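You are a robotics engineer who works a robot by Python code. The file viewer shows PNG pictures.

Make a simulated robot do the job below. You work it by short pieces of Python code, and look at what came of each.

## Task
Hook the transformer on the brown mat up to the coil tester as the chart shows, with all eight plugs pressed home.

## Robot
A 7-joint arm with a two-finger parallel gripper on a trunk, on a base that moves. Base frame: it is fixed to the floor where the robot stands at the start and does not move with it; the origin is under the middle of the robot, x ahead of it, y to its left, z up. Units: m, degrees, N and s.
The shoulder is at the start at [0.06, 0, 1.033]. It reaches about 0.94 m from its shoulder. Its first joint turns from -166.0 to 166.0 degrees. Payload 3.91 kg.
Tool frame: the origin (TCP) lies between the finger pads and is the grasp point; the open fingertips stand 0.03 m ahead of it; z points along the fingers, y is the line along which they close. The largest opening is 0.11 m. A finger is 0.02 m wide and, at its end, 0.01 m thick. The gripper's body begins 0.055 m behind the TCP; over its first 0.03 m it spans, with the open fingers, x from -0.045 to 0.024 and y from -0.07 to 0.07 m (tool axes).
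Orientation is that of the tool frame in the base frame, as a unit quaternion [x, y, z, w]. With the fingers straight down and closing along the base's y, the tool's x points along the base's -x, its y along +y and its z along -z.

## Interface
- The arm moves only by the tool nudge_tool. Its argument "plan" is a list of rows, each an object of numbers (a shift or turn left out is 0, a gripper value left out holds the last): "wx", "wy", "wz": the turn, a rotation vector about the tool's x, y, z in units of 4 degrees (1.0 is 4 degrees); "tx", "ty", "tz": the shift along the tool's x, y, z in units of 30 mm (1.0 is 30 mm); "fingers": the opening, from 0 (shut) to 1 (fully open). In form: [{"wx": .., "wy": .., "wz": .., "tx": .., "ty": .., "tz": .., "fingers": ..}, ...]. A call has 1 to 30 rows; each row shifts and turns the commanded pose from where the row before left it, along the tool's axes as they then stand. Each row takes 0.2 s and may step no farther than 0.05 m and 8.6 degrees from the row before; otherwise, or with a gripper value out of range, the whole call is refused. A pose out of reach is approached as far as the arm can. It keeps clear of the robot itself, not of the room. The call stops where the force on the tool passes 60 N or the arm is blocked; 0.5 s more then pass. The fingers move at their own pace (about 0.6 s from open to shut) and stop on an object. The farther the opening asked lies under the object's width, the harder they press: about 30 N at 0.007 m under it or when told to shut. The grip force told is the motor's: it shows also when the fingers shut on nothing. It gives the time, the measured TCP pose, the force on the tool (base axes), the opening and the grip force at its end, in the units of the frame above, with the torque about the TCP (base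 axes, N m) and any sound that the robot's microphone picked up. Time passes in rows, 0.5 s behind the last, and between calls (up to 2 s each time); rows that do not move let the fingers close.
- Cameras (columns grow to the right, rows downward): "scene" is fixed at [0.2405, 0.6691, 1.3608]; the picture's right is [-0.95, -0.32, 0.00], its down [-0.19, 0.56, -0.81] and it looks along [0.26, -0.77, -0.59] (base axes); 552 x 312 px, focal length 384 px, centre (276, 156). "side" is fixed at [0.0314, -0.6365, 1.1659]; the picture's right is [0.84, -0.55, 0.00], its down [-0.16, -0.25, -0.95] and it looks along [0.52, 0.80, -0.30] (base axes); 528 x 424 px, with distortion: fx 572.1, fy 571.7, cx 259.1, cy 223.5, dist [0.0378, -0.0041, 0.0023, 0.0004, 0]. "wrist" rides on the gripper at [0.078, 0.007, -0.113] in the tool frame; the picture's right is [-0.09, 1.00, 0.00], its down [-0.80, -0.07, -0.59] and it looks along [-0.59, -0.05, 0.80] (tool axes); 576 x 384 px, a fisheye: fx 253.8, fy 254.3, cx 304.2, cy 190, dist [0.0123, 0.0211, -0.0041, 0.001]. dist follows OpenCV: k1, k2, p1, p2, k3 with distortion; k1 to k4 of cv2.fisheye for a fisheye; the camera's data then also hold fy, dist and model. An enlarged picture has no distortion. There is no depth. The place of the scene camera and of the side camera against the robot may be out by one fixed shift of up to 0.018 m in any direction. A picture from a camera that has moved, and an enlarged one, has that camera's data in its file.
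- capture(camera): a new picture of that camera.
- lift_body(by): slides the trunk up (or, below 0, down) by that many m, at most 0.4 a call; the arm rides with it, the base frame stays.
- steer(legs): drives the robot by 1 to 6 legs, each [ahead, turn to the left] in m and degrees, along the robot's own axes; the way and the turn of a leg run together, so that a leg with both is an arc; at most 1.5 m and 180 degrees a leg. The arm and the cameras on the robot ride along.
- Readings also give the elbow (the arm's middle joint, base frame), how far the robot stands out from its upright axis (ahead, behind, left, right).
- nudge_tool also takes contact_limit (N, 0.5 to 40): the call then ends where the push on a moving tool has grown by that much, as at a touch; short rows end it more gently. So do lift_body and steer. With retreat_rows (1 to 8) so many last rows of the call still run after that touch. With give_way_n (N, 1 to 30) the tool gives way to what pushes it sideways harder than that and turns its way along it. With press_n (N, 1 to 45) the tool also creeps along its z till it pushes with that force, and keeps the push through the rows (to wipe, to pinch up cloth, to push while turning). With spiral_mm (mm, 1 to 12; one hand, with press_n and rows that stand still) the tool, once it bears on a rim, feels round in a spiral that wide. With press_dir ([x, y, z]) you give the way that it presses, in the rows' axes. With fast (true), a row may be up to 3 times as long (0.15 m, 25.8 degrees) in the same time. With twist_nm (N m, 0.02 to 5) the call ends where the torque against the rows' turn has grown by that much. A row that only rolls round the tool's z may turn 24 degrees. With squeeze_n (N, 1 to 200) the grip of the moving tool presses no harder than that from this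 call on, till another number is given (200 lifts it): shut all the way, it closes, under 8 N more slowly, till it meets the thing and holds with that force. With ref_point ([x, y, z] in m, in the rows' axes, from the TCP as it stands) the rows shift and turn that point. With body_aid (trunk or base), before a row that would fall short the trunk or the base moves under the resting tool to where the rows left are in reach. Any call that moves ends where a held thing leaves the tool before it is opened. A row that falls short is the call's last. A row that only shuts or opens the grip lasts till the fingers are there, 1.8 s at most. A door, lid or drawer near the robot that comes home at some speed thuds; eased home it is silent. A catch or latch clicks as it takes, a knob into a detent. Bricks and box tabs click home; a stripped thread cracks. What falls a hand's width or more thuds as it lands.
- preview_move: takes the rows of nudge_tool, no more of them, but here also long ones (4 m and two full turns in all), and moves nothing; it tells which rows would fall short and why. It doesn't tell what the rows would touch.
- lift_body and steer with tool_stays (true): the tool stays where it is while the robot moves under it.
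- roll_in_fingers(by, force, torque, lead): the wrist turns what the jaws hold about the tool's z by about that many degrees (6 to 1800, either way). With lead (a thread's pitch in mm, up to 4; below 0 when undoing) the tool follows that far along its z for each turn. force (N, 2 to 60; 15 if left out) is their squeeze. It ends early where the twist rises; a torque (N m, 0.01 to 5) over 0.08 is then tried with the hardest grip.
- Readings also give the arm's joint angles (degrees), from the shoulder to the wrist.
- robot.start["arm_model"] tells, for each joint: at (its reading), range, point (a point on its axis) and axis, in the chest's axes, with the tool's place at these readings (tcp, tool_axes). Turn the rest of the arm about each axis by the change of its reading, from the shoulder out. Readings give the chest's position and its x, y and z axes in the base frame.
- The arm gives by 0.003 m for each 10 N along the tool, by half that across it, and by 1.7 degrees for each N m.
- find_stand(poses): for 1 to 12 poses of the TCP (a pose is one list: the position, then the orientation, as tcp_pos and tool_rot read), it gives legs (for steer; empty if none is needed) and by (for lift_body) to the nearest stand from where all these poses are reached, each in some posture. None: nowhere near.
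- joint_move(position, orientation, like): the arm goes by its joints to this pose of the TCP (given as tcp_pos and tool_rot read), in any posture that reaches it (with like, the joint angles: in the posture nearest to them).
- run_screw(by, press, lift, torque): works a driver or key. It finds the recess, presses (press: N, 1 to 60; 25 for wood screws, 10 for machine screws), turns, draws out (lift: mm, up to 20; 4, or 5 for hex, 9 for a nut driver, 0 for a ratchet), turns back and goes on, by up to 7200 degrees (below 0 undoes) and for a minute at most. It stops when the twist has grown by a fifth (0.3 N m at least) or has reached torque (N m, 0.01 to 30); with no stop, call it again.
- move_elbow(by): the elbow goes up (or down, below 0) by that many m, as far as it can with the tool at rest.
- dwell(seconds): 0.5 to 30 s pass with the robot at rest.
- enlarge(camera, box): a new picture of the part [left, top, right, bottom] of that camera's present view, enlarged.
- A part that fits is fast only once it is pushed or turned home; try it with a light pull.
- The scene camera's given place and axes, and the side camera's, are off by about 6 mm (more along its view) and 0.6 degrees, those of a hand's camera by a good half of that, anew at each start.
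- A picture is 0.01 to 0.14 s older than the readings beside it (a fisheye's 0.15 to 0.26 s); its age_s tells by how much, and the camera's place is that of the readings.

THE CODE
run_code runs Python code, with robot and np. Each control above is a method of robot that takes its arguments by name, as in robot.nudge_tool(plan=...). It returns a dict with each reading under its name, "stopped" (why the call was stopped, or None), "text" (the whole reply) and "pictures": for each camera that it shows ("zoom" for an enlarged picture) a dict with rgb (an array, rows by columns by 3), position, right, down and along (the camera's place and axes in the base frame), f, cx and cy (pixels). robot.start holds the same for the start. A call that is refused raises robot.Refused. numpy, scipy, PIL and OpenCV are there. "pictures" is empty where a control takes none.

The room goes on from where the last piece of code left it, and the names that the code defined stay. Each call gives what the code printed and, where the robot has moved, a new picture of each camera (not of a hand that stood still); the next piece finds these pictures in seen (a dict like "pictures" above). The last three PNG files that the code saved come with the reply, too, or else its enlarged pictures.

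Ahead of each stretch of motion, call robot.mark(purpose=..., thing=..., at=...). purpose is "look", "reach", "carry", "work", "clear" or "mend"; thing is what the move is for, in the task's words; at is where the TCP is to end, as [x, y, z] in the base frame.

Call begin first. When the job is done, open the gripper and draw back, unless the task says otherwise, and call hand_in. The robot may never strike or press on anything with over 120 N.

Request:
begin()

```text
The code runs in /workdir/runs/start0.
t: 0.0
tcp_pos: [0.287, -0.2093, 1.05]
tool_rot: [0.0, 1.0, 0.0, 0.0]
wrist_force: [-0.1, -0.4, 0.6]
ft_torque: [-0.01, 0.01, 0.01]
opening: 0.1102
finger_force: 0.1
joint angles: [8.9, -7.6, -31.3, 129.6, -4.7, 57.0, -37.4]
elbow: [0.0391, -0.0163, 1.4163]
trunk travel left (down, up): [-0.478, 0.132]
robot x, y, heading: [0.0001, 0.0008, 0.1]
stands out: [0.345, 0.25, 0.258, 0.28]
chest position: [-0.001, -0.0001, 1.0335]
chest axes: [[1.0, 0.0, 0.0], [0.0, 1.0, 0.0], [0.0, 0.0, 1.0]]
at 0 s; pictures: scene, wrist, side
```

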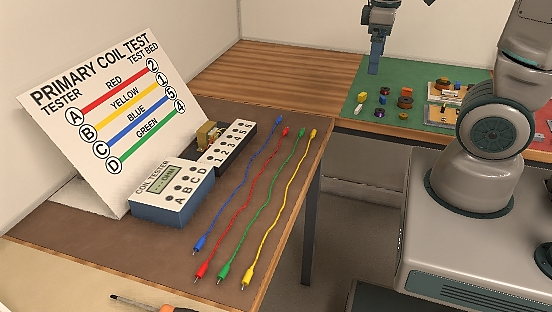

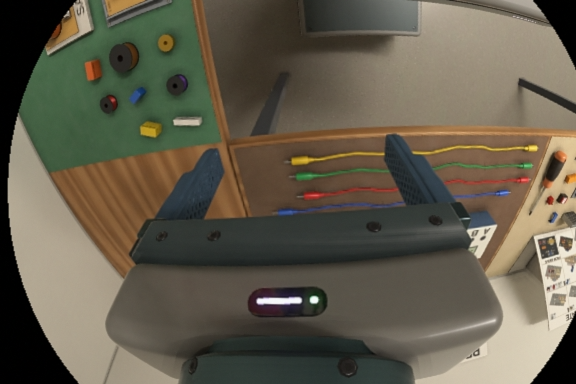

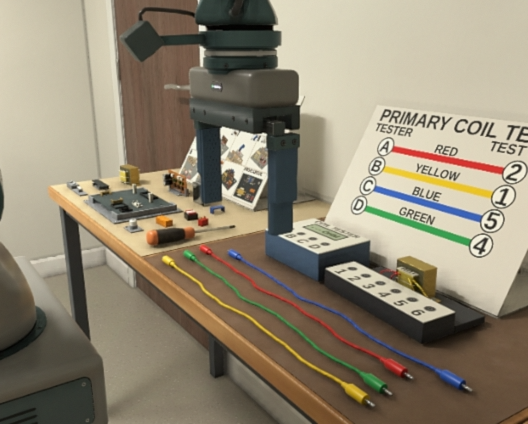

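```python
import os, json
print(os.getcwd(), os.listdir('.'))
print(robot.start.keys())
for k,v in robot.start.items():
    if k!='pictures': print(k, v)
for c,p in robot.start['pictures'].items():
    print(c, {k:(v if k!='rgb' else v.shape) for k,v in p.items()})
r1=robot.enlarge(camera='scene', box=[0,20,220,230])
r2=robot.enlarge(camera='scene', box=[120,105,270,240])
r3=robot.enlarge(camera='side', box=[250,200,500,360])
```

```text
/workdir/runs/start0 ['now.json', '.link', '.new', '.mark', '.shown', 'printed.txt', 'pics']
dict_keys(['stopped', 'text', 't', 'tcp_pos', 'tool_rot', 'wrist_force', 'ft_torque', 'opening', 'finger_force', 'joint angles', 'elbow', 'trunk travel left (down, up)', 'robot x, y, heading', 'stands out', 'chest position', 'chest axes', 'pictures', 'arm_model'])
stopped None
text t: 0.0
tcp_pos: [0.287, -0.2093, 1.05]
tool_rot: [0.0, 1.0, 0.0, 0.0]
wrist_force: [-0.1, -0.4, 0.6]
ft_torque: [-0.01, 0.01, 0.01]
opening: 0.1102
finger_force: 0.1
joint angles: [8.9, -7.6, -31.3, 129.6, -4.7, 57.0, -37.4]
elbow: [0.0391, -0.0163, 1.4163]
trunk travel left (down, up): [-0.478, 0.132]
robot x, y, heading: [0.0001, 0.0008, 0.1]
stands out: [0.345, 0.25, 0.258, 0.28]
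chest position: [-0.001, -0.0001, 1.0335]
chest axes: [[1.0, 0.0, 0.0], [0.0, 1.0, 0.0], [0.0, 0.0, 1.0]]
t 0.0
tcp_pos [0.287, -0.2093, 1.05]
tool_rot [0.0, 1.0, 0.0, 0.0]
wrist_force [-0.1, -0.4, 0.6]
ft_torque [-0.01, 0.01, 0.01]
opening 0.1102
finger_force 0.1
joint angles [8.9, -7.6, -31.3, 129.6, -4.7, 57.0, -37.4]
elbow [0.0391, -0.0163, 1.4163]
trunk travel left (down, up) [-0.478, 0.132]
robot x, y, heading [0.0001, 0.0008, 0.1]
stands out [0.345, 0.25, 0.258, 0.28]
chest position [-0.001, -0.0001, 1.0335]
chest axes [[1.0, 0.0, 0.0], [0.0, 1.0, 0.0], [0.0, 0.0, 1.0]]
arm_model {'at': [8.92, -7.56, -31.27, 129.6, -4.67, 56.96, -37.41], 'range': [[-164.0, 164.0], [-84.0, 118.0], [-147.0, 147.0], [2.0, 147.0], [-164.0, 164.0], [-115.0, 115.0], [-172.0, 172.0]], 'point': [[0.06, 0.0, -0.1599], [0.06, 0.0, 0.0001], [0.0452, 0.0023, 0.1131], [0.0392, -0.0166, 0.381], [0.1282, -0.0886, 0.3515], [0.2867, -0.2098, 0.2218], [0.2867, -0.2098, 0.1518]], 'axis': [[0.0, 0.0, -1.0], [0.155, 0.9879, 0.0], [-0.13, 0.0204, 0.9913], [0.6409, 0.7646, 0.0683], [0.6658, -0.5094, -0.5452], [0.6076, 0.7942, 0.0], [0.0, 0.0, -1.0]], 'slides': [False, False, False, False, False, False, False], 'tcp': [0.2867, -0.2098, 0.0168], 'tool_axes': [[-1.0, 0.0002, 0.0], [0.0002, 1.0, 0.0], [0.0, 0.0, -1.0]]}
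scene {'position': array([0.2405, 0.6691, 1.3608]), 'right': array([-0.946 , -0.3241,  0.    ]), 'down': array([-0.1906,  0.5565, -0.8087]), 'along': array([ 0.2621, -0.7651, -0.5882]), 'f': 383.9, 'cx': 276.0, 'cy': 156.0, 'age_s': 0.105, 'rgb': (312, 552, 3)}
wrist {'position': array([ 0.2084, -0.203 ,  1.1644]), 'right': array([8.90e-02, 9.96e-01, 4.00e-04]), 'down': array([ 0.8018, -0.0719,  0.5933]), 'along': array([ 0.591 , -0.0525, -0.805 ]), 'f': 253.8, 'cx': 304.2, 'cy': 190.0, 'fy': 254.3, 'dist': array([ 0.0123,  0.0211, -0.0041,  0.001 ]), 'model': 'fisheye', 'age_s': 0.192, 'rgb': (384, 576, 3)}
side {'position': array([ 0.0314, -0.6365,  1.1659]), 'right': array([ 0.8367, -0.5477,  0.    ]), 'down': array([-0.1649, -0.2519, -0.9536]), 'along': array([ 0.5223,  0.7979, -0.3011]), 'f': 572.1, 'cx': 259.1, 'cy': 223.5, 'fy': 571.7, 'dist': array([ 0.0378, -0.0041,  0.0023,  0.0004,  0.    ]), 'model': 'radial', 'age_s': 0.1, 'rgb': (424, 528, 3)}
at 0 s; pictures: 002_zoom.png, 003_zoom.png, 004_zoom.png
```

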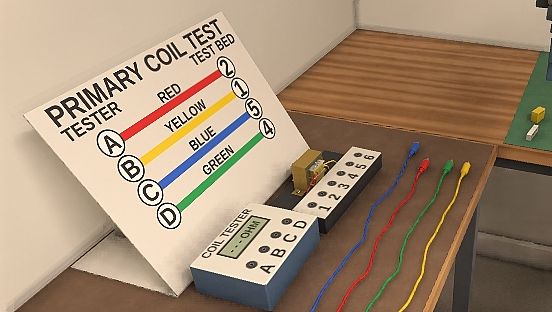

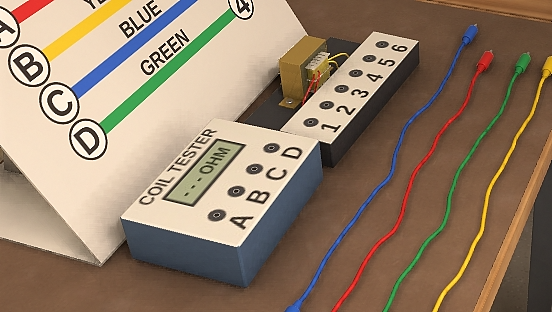

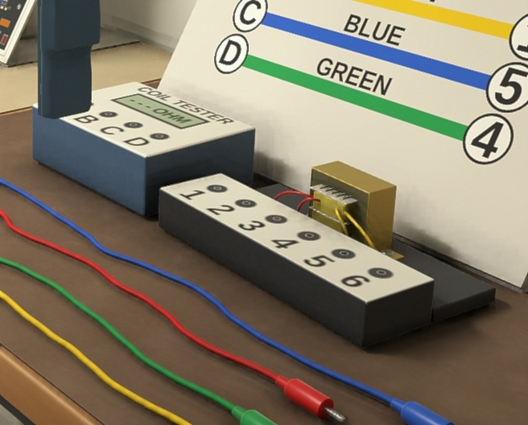

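```python
import cv2
from PIL import Image
from scipy.spatial.transform import Rotation as Rot
def ray(p, u, v):
    f=p['f']; fy=p.get('fy',f); m=p.get('model')
    K=np.array([[f,0,p['cx']],[0,fy,p['cy']],[0,0,1.]])
    pt=np.array([[[u,v]]],float)
    if m=='fisheye':
        x,y=cv2.fisheye.undistortPoints(pt,K,np.array(p['dist'],float))[0,0]
    elif m=='radial':
        x,y=cv2.undistortPoints(pt,K,np.array(p['dist'],float))[0,0]
    else:
        x,y=(u-p['cx'])/f,(v-p['cy'])/fy
    d=np.array(p['right'])*x+np.array(p['down'])*y+np.array(p['along'])
    return np.array(p['position'],float), d/np.linalg.norm(d)
def proj(p,X):
    X=np.atleast_2d(np.array(X,float))
    d=X-np.array(p['position'])
    c=np.stack([d@np.array(p['right']),d@np.array(p['down']),d@np.array(p['along'])],1)
    f=p['f']; fy=p.get('fy',f); m=p.get('model')
    K=np.array([[f,0,p['cx']],[0,fy,p['cy']],[0,0,1.]])
    if m=='fisheye':
        return cv2.fisheye.projectPoints(c[None],np.zeros(3),np.zeros(3),K,np.array(p['dist'],float))[0][0]
    elif m=='radial':
        return cv2.projectPoints(c,np.zeros(3),np.zeros(3),K,np.array(p['dist'],float))[0][:,0]
    return np.stack([c[:,0]/c[:,2]*f+p['cx'],c[:,1]/c[:,2]*fy+p['cy']],1)
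def tri(*rays):
    A=np.zeros((3,3));b=np.zeros(3)
    for o,d in rays:
        M=np.eye(3)-np.outer(d,d);A+=M;b+=M@o
    X=np.linalg.solve(A,b)
    return X,[np.linalg.norm((np.eye(3)-np.outer(d,d))@(X-o)) for o,d in rays]
def onz(r,z):
    o,d=r; return o+d*(z-o[2])/d[2]
def zoom(cam,box,name=None,s=2):
    p=robot.enlarge(camera=cam,box=box)['pictures']['zoom']
    if name:
        im=Image.fromarray(p['rgb']); im.resize((im.width*s,im.height*s),Image.LANCZOS).save(name)
    return p
np.set_printoptions(precision=4,suppress=True)
zs1=zoom('scene',[180,230,272,290],'a.png')
zs2=zoom('scene',[255,100,347,152],'b.png')
zs3=zoom('side',[330,340,490,424],'c.png')
for z in (zs1,zs2,zs3): print({k:(v if k!='rgb' else v.shape) for k,v in z.items()})
```

```text
{'position': array([0.2405, 0.6691, 1.3608]), 'right': array([-0.946 , -0.3241,  0.    ]), 'down': array([-0.1906,  0.5565, -0.8087]), 'along': array([ 0.2621, -0.7651, -0.5882]), 'f': 1996.3, 'cx': 536.0, 'cy': -384.8, 'age_s': 0.105, 'rgb': (312, 552, 3)}
{'position': array([0.2405, 0.6691, 1.3608]), 'right': array([-0.946 , -0.3241,  0.    ]), 'down': array([-0.1906,  0.5565, -0.8087]), 'along': array([ 0.2621, -0.7651, -0.5882]), 'f': 2303.4, 'cx': 126.0, 'cy': 336.0, 'age_s': 0.105, 'rgb': (312, 552, 3)}
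{'position': array([ 0.0314, -0.6365,  1.1659]), 'right': array([ 0.8367, -0.5477,  0.    ]), 'down': array([-0.1649, -0.2519, -0.9536]), 'along': array([ 0.5223,  0.7979, -0.3011]), 'f': 1906.4, 'cx': -234.7, 'cy': -311.5, 'age_s': 0.1, 'rgb': (425, 528, 3)}
at 0 s; pictures: a.png, b.png, c.png
```

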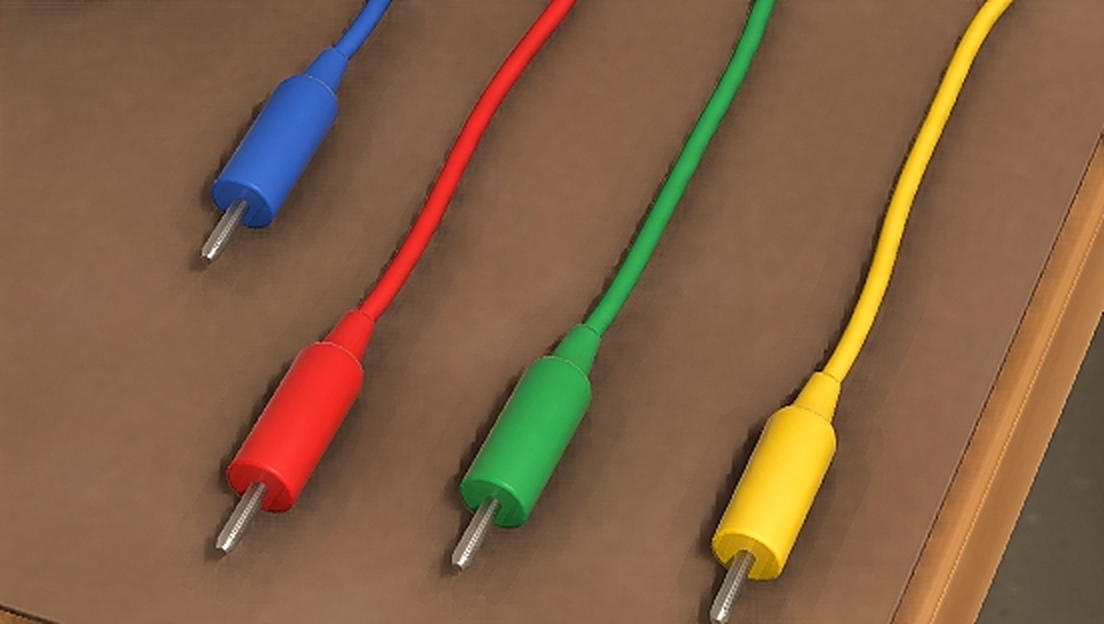

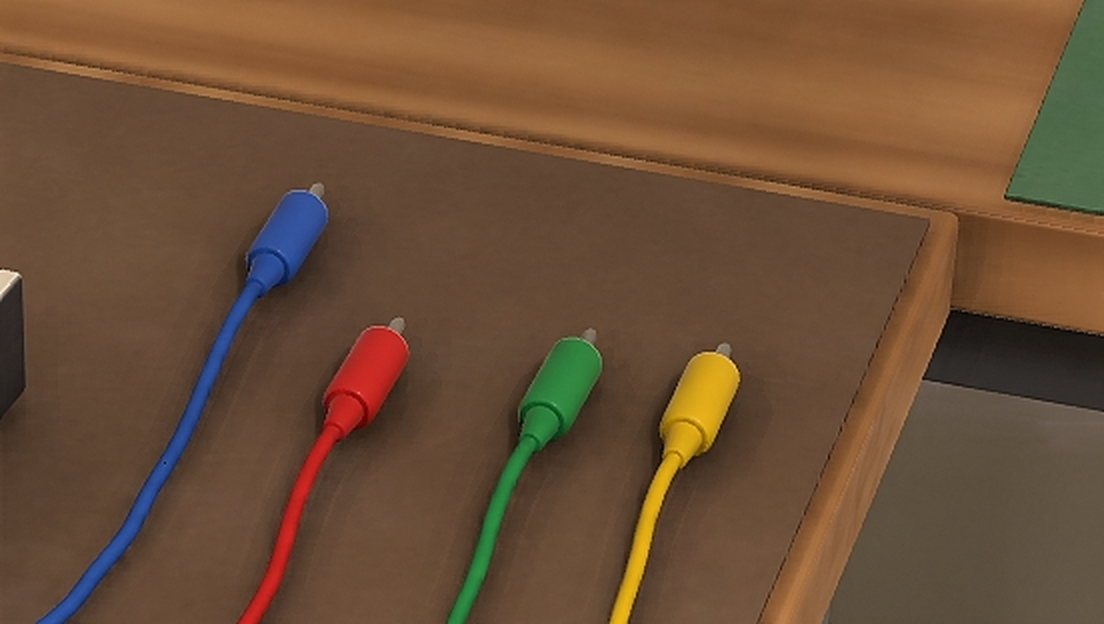

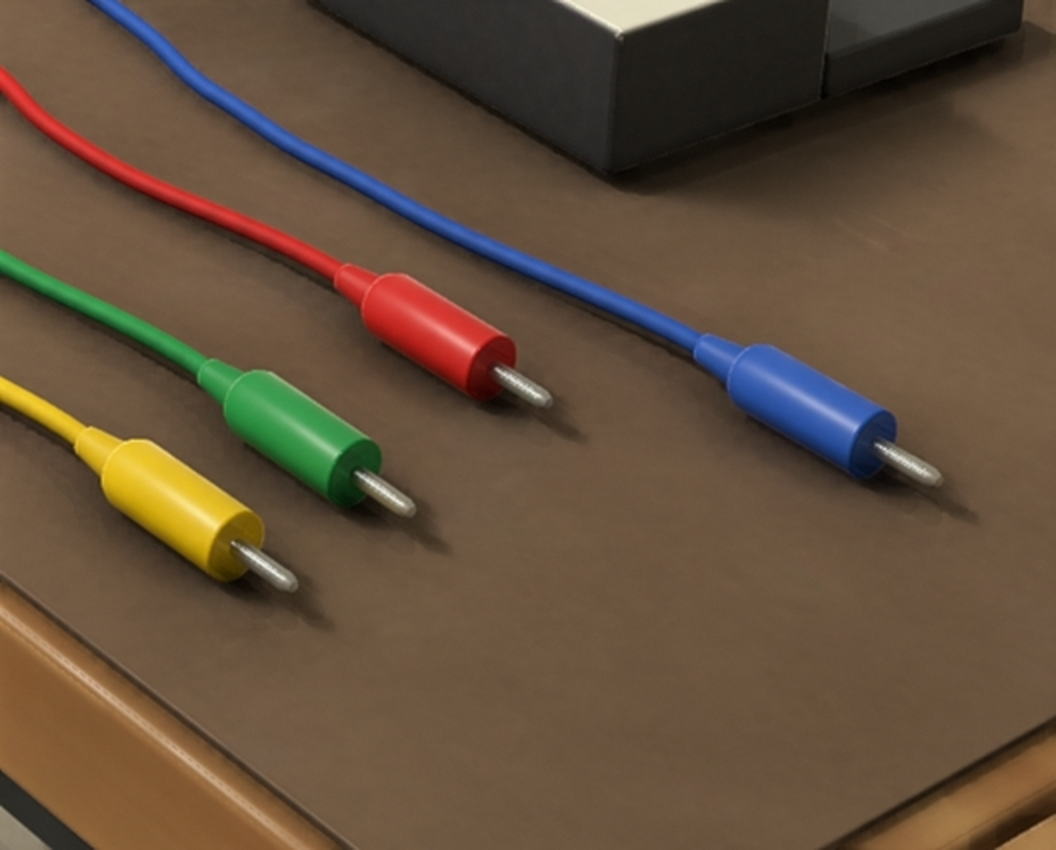

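```python
zs4=zoom('scene',[135,155,227,207],'a.png')
zs5=zoom('scene',[185,115,277,167],'b.png')
zs6=zoom('side',[155,225,255,285],'c.png')
```

```text
at 0 s; pictures: a.png, b.png, c.png
```

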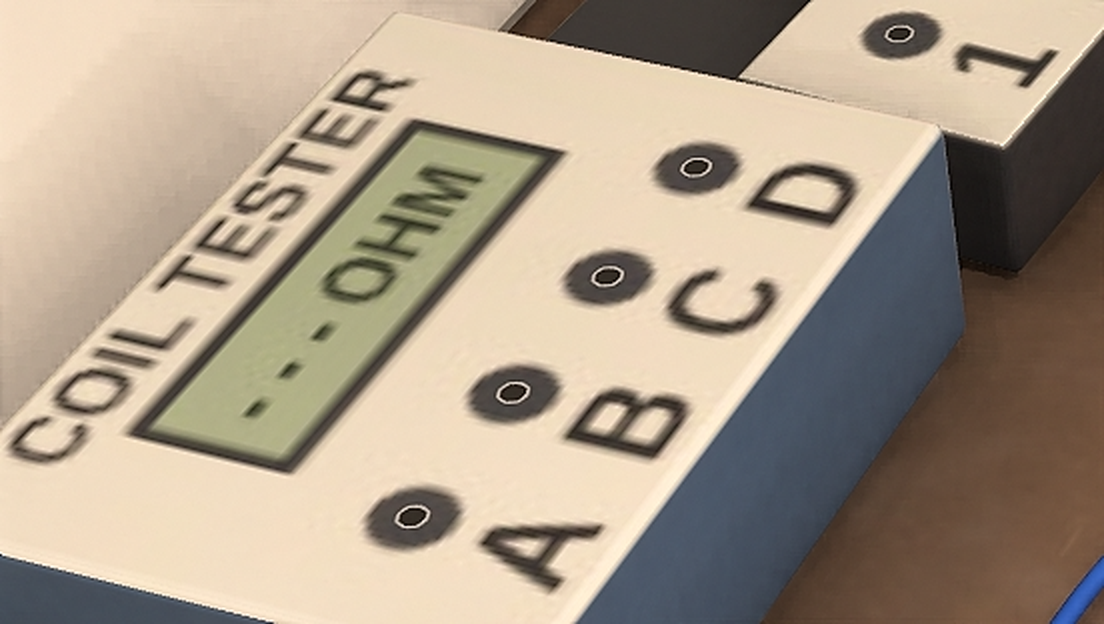

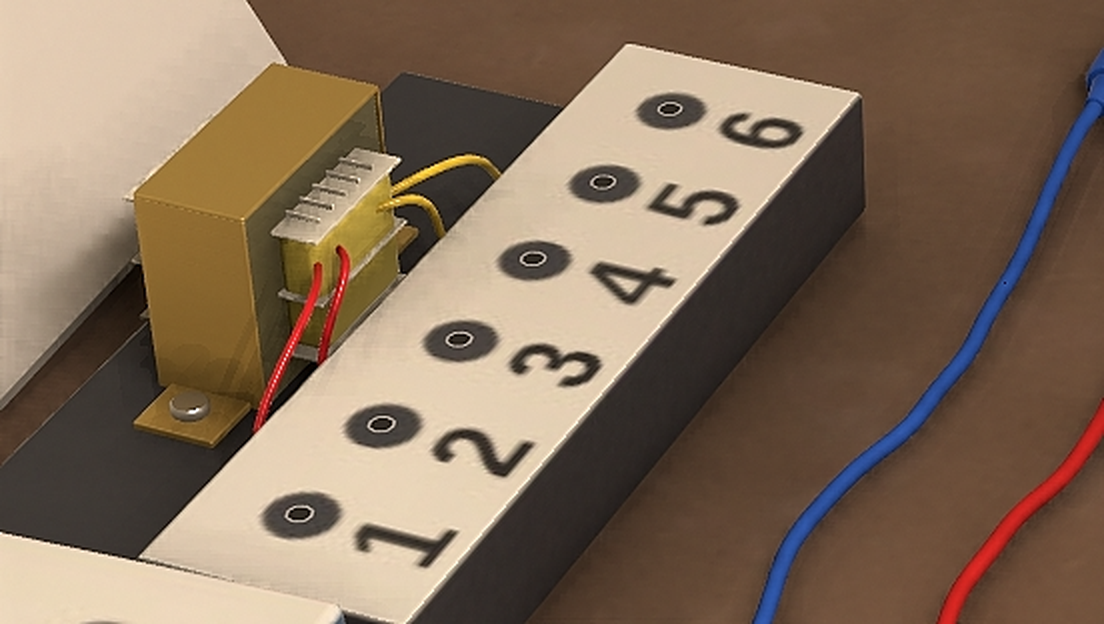

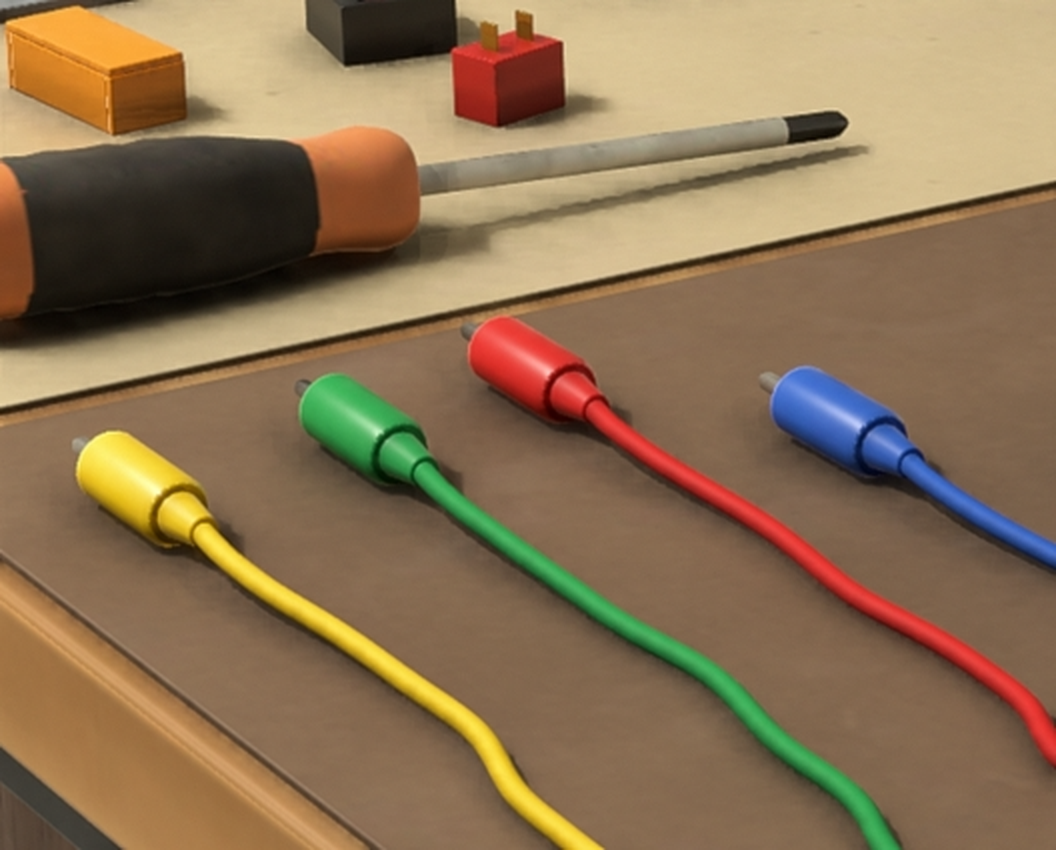

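```python
zs7=zoom('side',[265,205,375,290],'a.png')
zs8=zoom('side',[320,245,460,345],'b.png')
zs9=zoom('side',[170,90,330,245],'c.png')
```

```text
at 0 s; pictures: a.png, b.png, c.png
```

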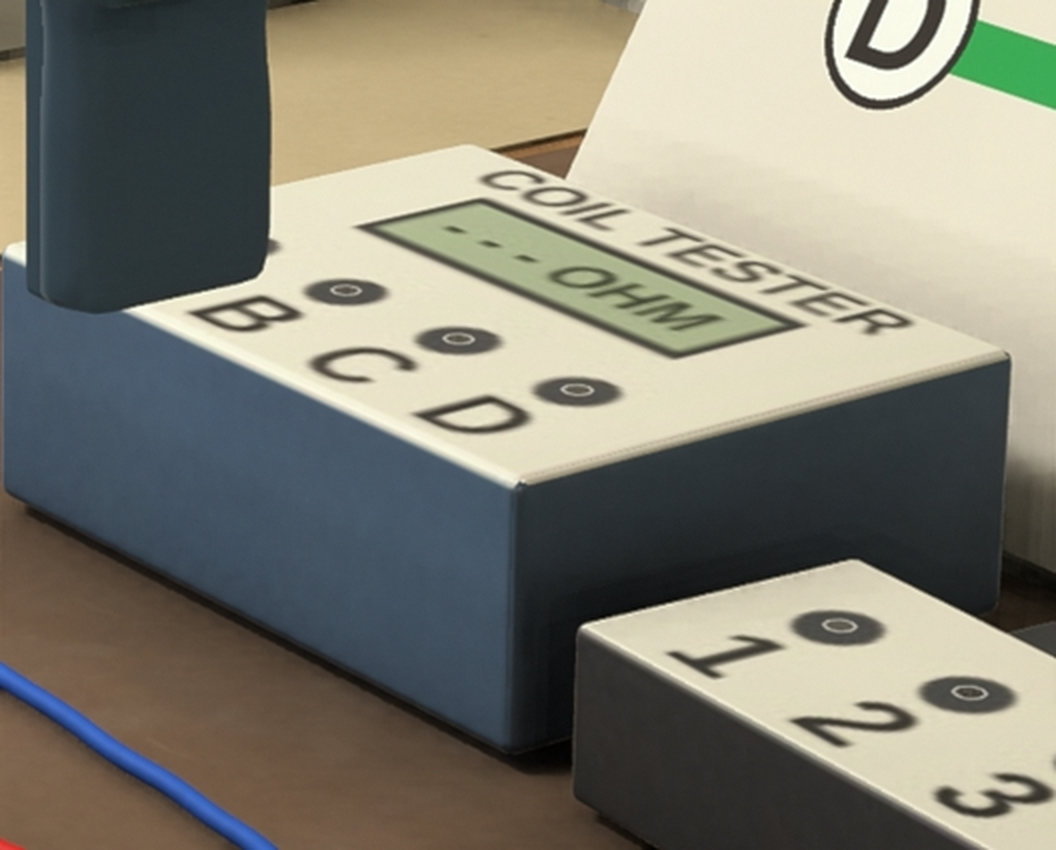

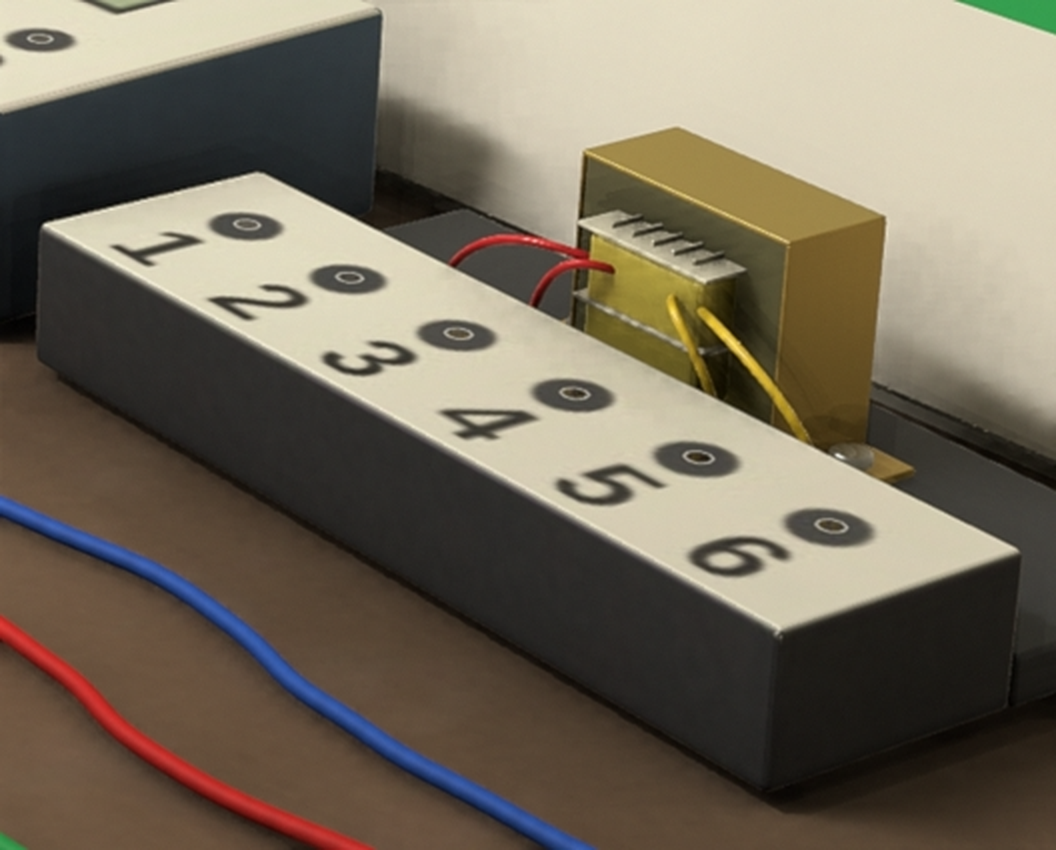

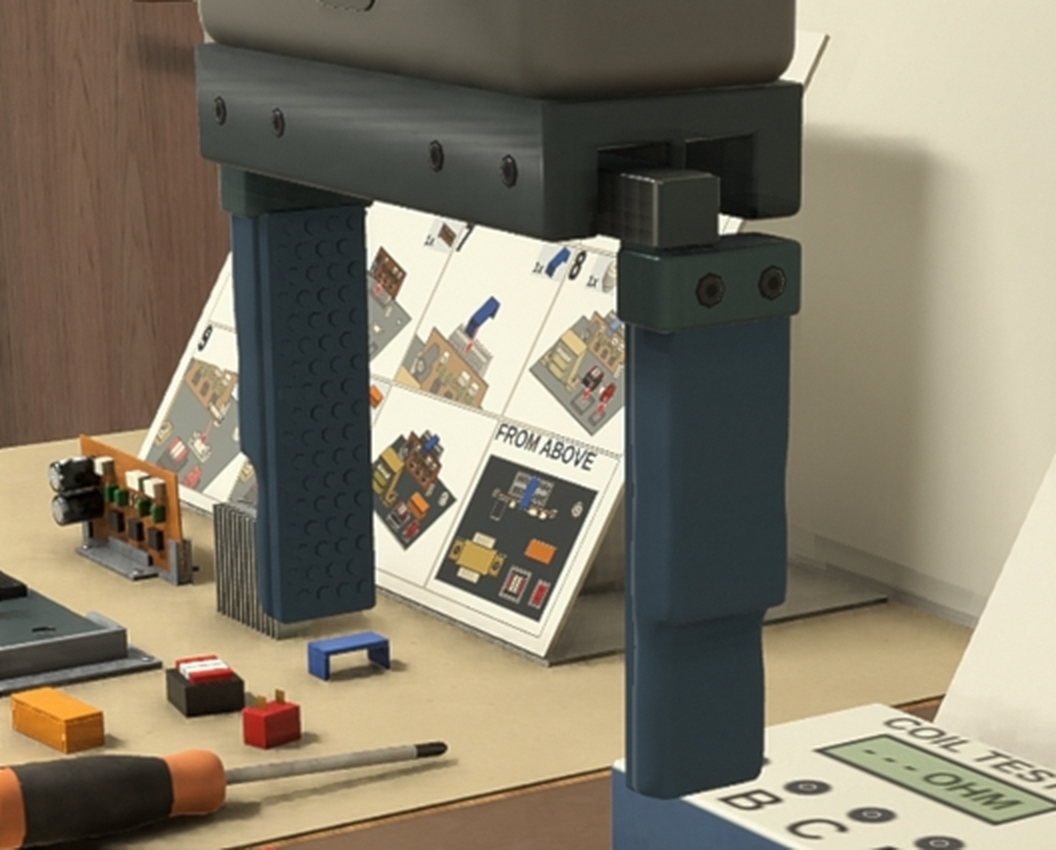

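```python
zs10=zoom('scene',[325,0,455,78],'a.png')
zw1=zoom('wrist',[255,135,375,225],'b.png')
zw2=zoom('wrist',[450,130,560,270],'c.png')
for z in (zw1,zw2): print({k:(v if k!='rgb' else v.shape) for k,v in z.items()})
```

```text
{'position': array([ 0.2084, -0.203 ,  1.1644]), 'right': array([0.089 , 0.996 , 0.0004]), 'down': array([ 0.8018, -0.0719,  0.5933]), 'along': array([ 0.591 , -0.0525, -0.805 ]), 'f': 1175.8, 'cx': 234.1, 'cy': 336.7, 'age_s': 0.192, 'rgb': (576, 576, 3)}
{'position': array([ 0.2084, -0.203 ,  1.1644]), 'right': array([0.089 , 0.996 , 0.0004]), 'down': array([ 0.8018, -0.0719,  0.5933]), 'along': array([ 0.591 , -0.0525, -0.805 ]), 'f': 625.5, 'cx': -402.3, 'cy': 247.3, 'age_s': 0.192, 'rgb': (576, 576, 3)}
at 0 s; pictures: a.png, b.png, c.png
```

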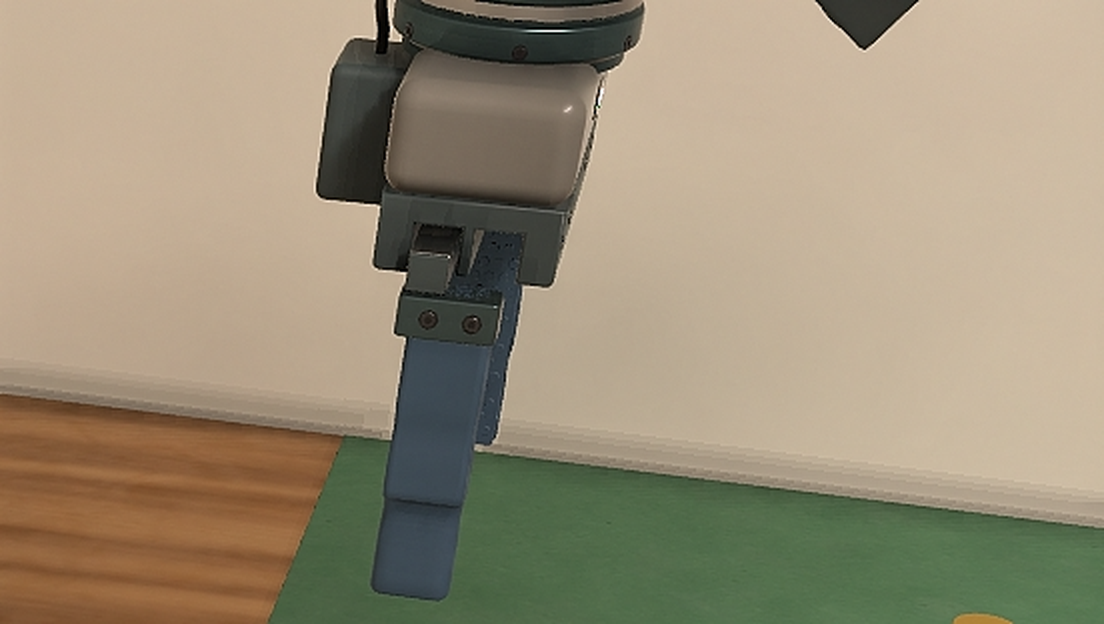

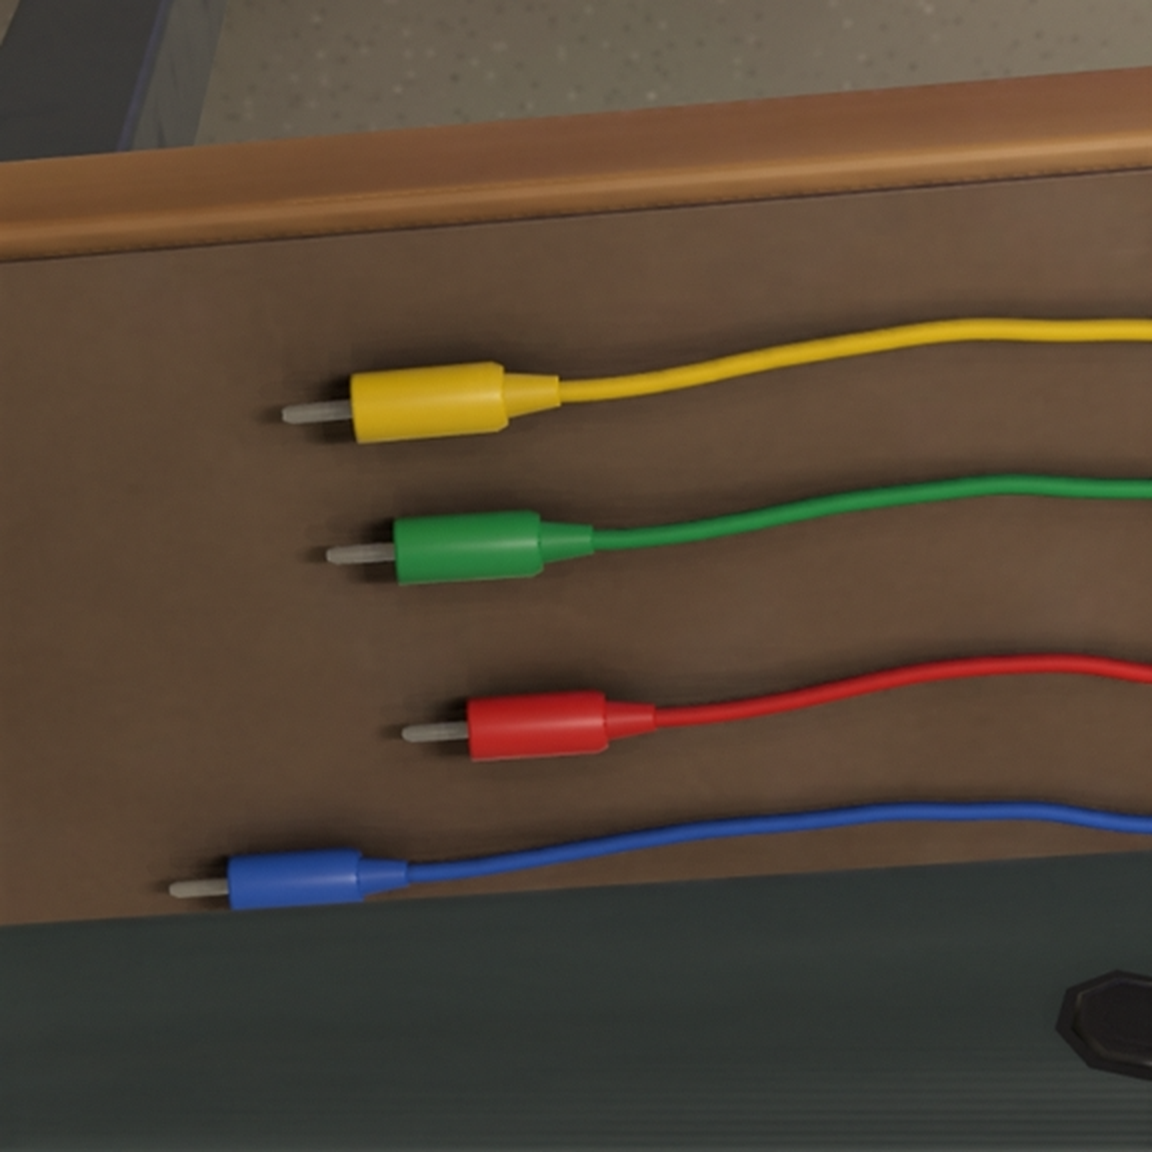

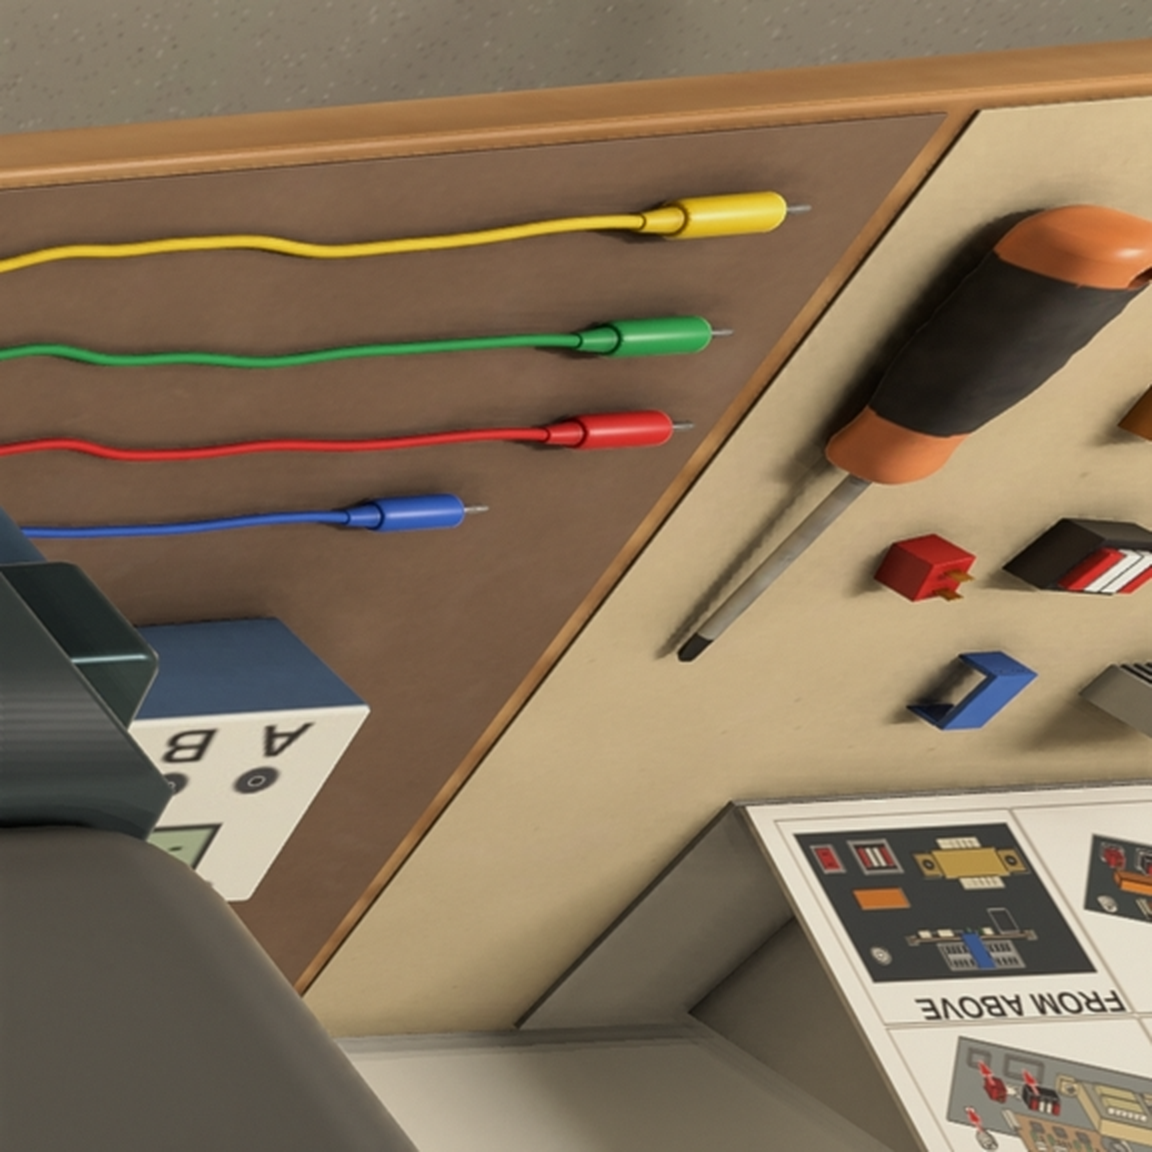

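```python
from scipy.optimize import least_squares
OBS=[]  # (cam, pic, name, u, v, sigma_px, pose)
def pose_of(r): return (np.array(r['tcp_pos'],float), Rot.from_quat(r['tool_rot']).as_matrix())
P0=pose_of(robot.start)
def add(cam,pic,d,pose=None,s=2,sig=0.8):
    for n,(u,v) in d.items(): OBS.append((cam,{k:x for k,x in pic.items() if k!='rgb'},n,u/s,v/s,sig,pose))
add('scene',zs1,dict(bPt=(207,257),rPt=(223,549),gPt=(459,566),yPt=(718,619),bPb=(241,203),rPb=(259,486),gPb=(491,501),yPb=(745,553),bPr=(340,53),rPr=(366,316),gPr=(591,330),yPr=(829,377)),sig=1.2)
add('scene',zs2,dict(bMt=(319,186),rMt=(399,321),gMt=(591,331),yMt=(725,346),bMr=(257,286),rMr=(334,431),gMr=(531,441),yMr=(675,458)),sig=1.2)
add('side',zs3,dict(bMt=(940,481),rMt=(549,402),gMt=(413,512),yMt=(295,586),bMb=(877,446),rMb=(496,370),gMb=(358,474),yMb=(236,546),bMr=(701,347),rMr=(342,277),gMr=(206,373),yMr=(83,440)),sig=1.2)
add('side',zs6,dict(yPt=(76,442),gPt=(299,385),rPt=(465,329),bPt=(762,378),yPr=(203,533),gPr=(425,471),rPr=(596,410),bPr=(912,463)),sig=1.5)
add('scene',zs4,{'A':(412,517),'B':(513,392),'C':(607,276),'D':(696,167),'1':(899,34)},sig=0.5)
add('scene',zs4,{'Tpm':(394,13),'Tmm':(942,130)},sig=1.5)
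add('scene',zs5,{'1':(299,514),'2':(380,424),'3':(459,339),'4':(533,259),'5':(602,182),'6':(670,109)},sig=0.5)
add('scene',zs5,{'Bpm':(628,43),'Bmm':(861,94),'Bpp':(139,555)},sig=1.5)
add('side',zs7,{'B':(346,290),'C':(458,339),'D':(577,390),'1':(839,625),'2':(968,693)},sig=0.5)
add('side',zs7,{'Tmm':(521,486),'Tpm':(1008,354)},sig=1.5)
add('side',zs8,{'1':(246,225),'2':(349,277),'3':(458,333),'4':(575,393),'5':(699,457),'6':(830,526)},sig=0.5)
add('side',zs8,{'Bmm':(780,633),'Bpm':(1019,551),'Bpp':(260,172)},sig=1.5)
add('wrist',zw1,dict(yMt=(282,415),gMt=(327,556),rMt=(402,734),bMt=(169,890),yMb=(353,409),gMb=(396,551),rMb=(469,730),bMb=(230,886),yMr=(559,391),gMr=(593,540),rMr=(655,717),bMr=(409,874)),pose=P0)
add('wrist',zw2,dict(yPt=(810,208),gPt=(733,332),rPt=(694,426),bPt=(488,509),yPr=(642,222),gPr=(580,341),rPr=(549,435),bPr=(347,517),A=(257,780)),pose=P0)
for n in sorted(set(o[2] for o in OBS)):
    rs=[ray(o[1],o[3],o[4]) for o in OBS if o[2]==n]
    if len(set(o[0] for o in OBS if o[2]==n))>1:
        X,e=tri(*rs); print(n,X,np.round(e,4))
# gripper features
p,R=P0
for nm,pic in (('side',zs9),('scene',zs10)):
    print(nm, proj(pic,[p+R@np.array([sx*0.01,sy*yy,0.03]) for sy in (1,-1) for yy in (0.055,0.065) for sx in (1,-1)])*2)
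```

```text
1 [0.6364 0.0111 0.8114] [0.0021 0.0021 0.0022 0.002 ]
2 [ 0.6352 -0.0228  0.8118] [0.0026 0.0012 0.0014]
3 [ 0.6328 -0.0566  0.8114] [0.002 0.002]
4 [ 0.6311 -0.0906  0.8112] [0.0021 0.0021]
5 [ 0.6295 -0.1243  0.8111] [0.0019 0.0019]
6 [ 0.6273 -0.1581  0.8111] [0.0018 0.0018]
A [0.6358 0.187  0.8286] [0.0008 0.0008]
B [0.638  0.1529 0.8316] [0.0023 0.0023]
Bmm [ 0.589  -0.1804  0.8098] [0.0017 0.0017]
Bpm [ 0.6488 -0.1834  0.8105] [0.0019 0.0019]
Bpp [0.6607 0.0334 0.8111] [0.0022 0.0022]
C [0.6385 0.1191 0.8315] [0.0022 0.0022]
D [0.639  0.0852 0.8315] [0.0022 0.0022]
Tmm [0.6027 0.0567 0.829 ] [0.0027 0.0027]
Tpm [0.7201 0.0592 0.8303] [0.0023 0.0023]
bMb [ 0.5382 -0.2839  0.7895] [0.0026 0.0026]
bMr [ 0.5484 -0.2416  0.78  ] [0.0033 0.0048 0.0058]
bMt [ 0.549  -0.2937  0.7798] [0.004  0.0052 0.0067]
bPr [0.5451 0.2148 0.7813] [0.0005 0.0044 0.004 ]
bPt [0.5453 0.2669 0.7813] [0.0005 0.004  0.0035]
gMb [ 0.4573 -0.2398  0.7888] [0.003 0.003]
gMr [ 0.4662 -0.1972  0.7796] [0.0033 0.0046 0.0058]
gMt [ 0.4658 -0.2492  0.7794] [0.0038 0.005  0.0064]
gPr [0.4716 0.2596 0.7815] [0.0003 0.0047 0.0047]
gPt [0.4726 0.3114 0.7812] [0.0004 0.0046 0.0044]
rMb [ 0.502  -0.2296  0.7884] [0.0028 0.0028]
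rMr [ 0.5109 -0.1868  0.7794] [0.003  0.0048 0.0057]
rMt [ 0.511  -0.2388  0.7794] [0.0037 0.0052 0.0064]
rPr [0.5115 0.27   0.7816] [0.0004 0.0045 0.0042]
rPt [0.5121 0.3216 0.7814] [0.0005 0.0043 0.0039]
yMb [ 0.425  -0.2442  0.7895] [0.0028 0.0028]
yMr [ 0.4327 -0.2015  0.7796] [0.0036 0.0049 0.0062]
yMt [ 0.4337 -0.2536  0.7794] [0.0042 0.0051 0.0067]
yPr [0.427  0.2552 0.7812] [0.0007 0.0045 0.0051]
yPt [0.4265 0.307  0.7813] [0.0005 0.0046 0.0049]
side [[247.8039 603.2227]
 [346.3674 587.3619]
 [222.0614 591.0555]
 [319.7254 575.6355]
 [588.7588 764.3749]
 [697.9329 742.102 ]
 [626.1896 782.0665]
 [736.3815 759.025 ]]
scene [[489.4521 554.8883]
 [415.4387 545.3359]
 [485.3018 569.0507]
 [410.6382 559.3225]
 [530.5708 414.5779]
 [463.0276 406.6819]
 [533.9406 403.0792]
 [466.9299 395.3121]]
at 0 s; pictures: none, as the robot has not moved
```

```python
zw3=zoom('wrist',[140,135,250,255],'a.png')
zw4=zoom('wrist',[360,120,480,240],'b.png')
for pic in (zw3,zw4):
    print(proj(pic,[p+R@np.array([sx*0.01,sy*yy,0.03]) for sy in (1,-1) for yy in (0.055,0.065) for sx in (1,-1)])*2)
```

```text
[[2323.6382   67.3944]
 [2293.722   299.8385]
 [2460.2098   56.1502]
 [2420.4462  290.1344]
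 [ 880.5013  186.2111]
 [ 950.8667  402.6691]
 [ 754.4559  196.5887]
 [ 833.2513  411.6756]]
[[  242.5482   255.3014]
 [  215.6281   464.4674]
 [  365.4429   245.1832]
 [  329.6615   455.7352]
 [-1056.0657   362.2192]
 [ -992.7471   557.    ]
 [-1169.4883   371.5576]
 [-1098.5838   565.1046]]
at 0 s; pictures: a.png, b.png
```

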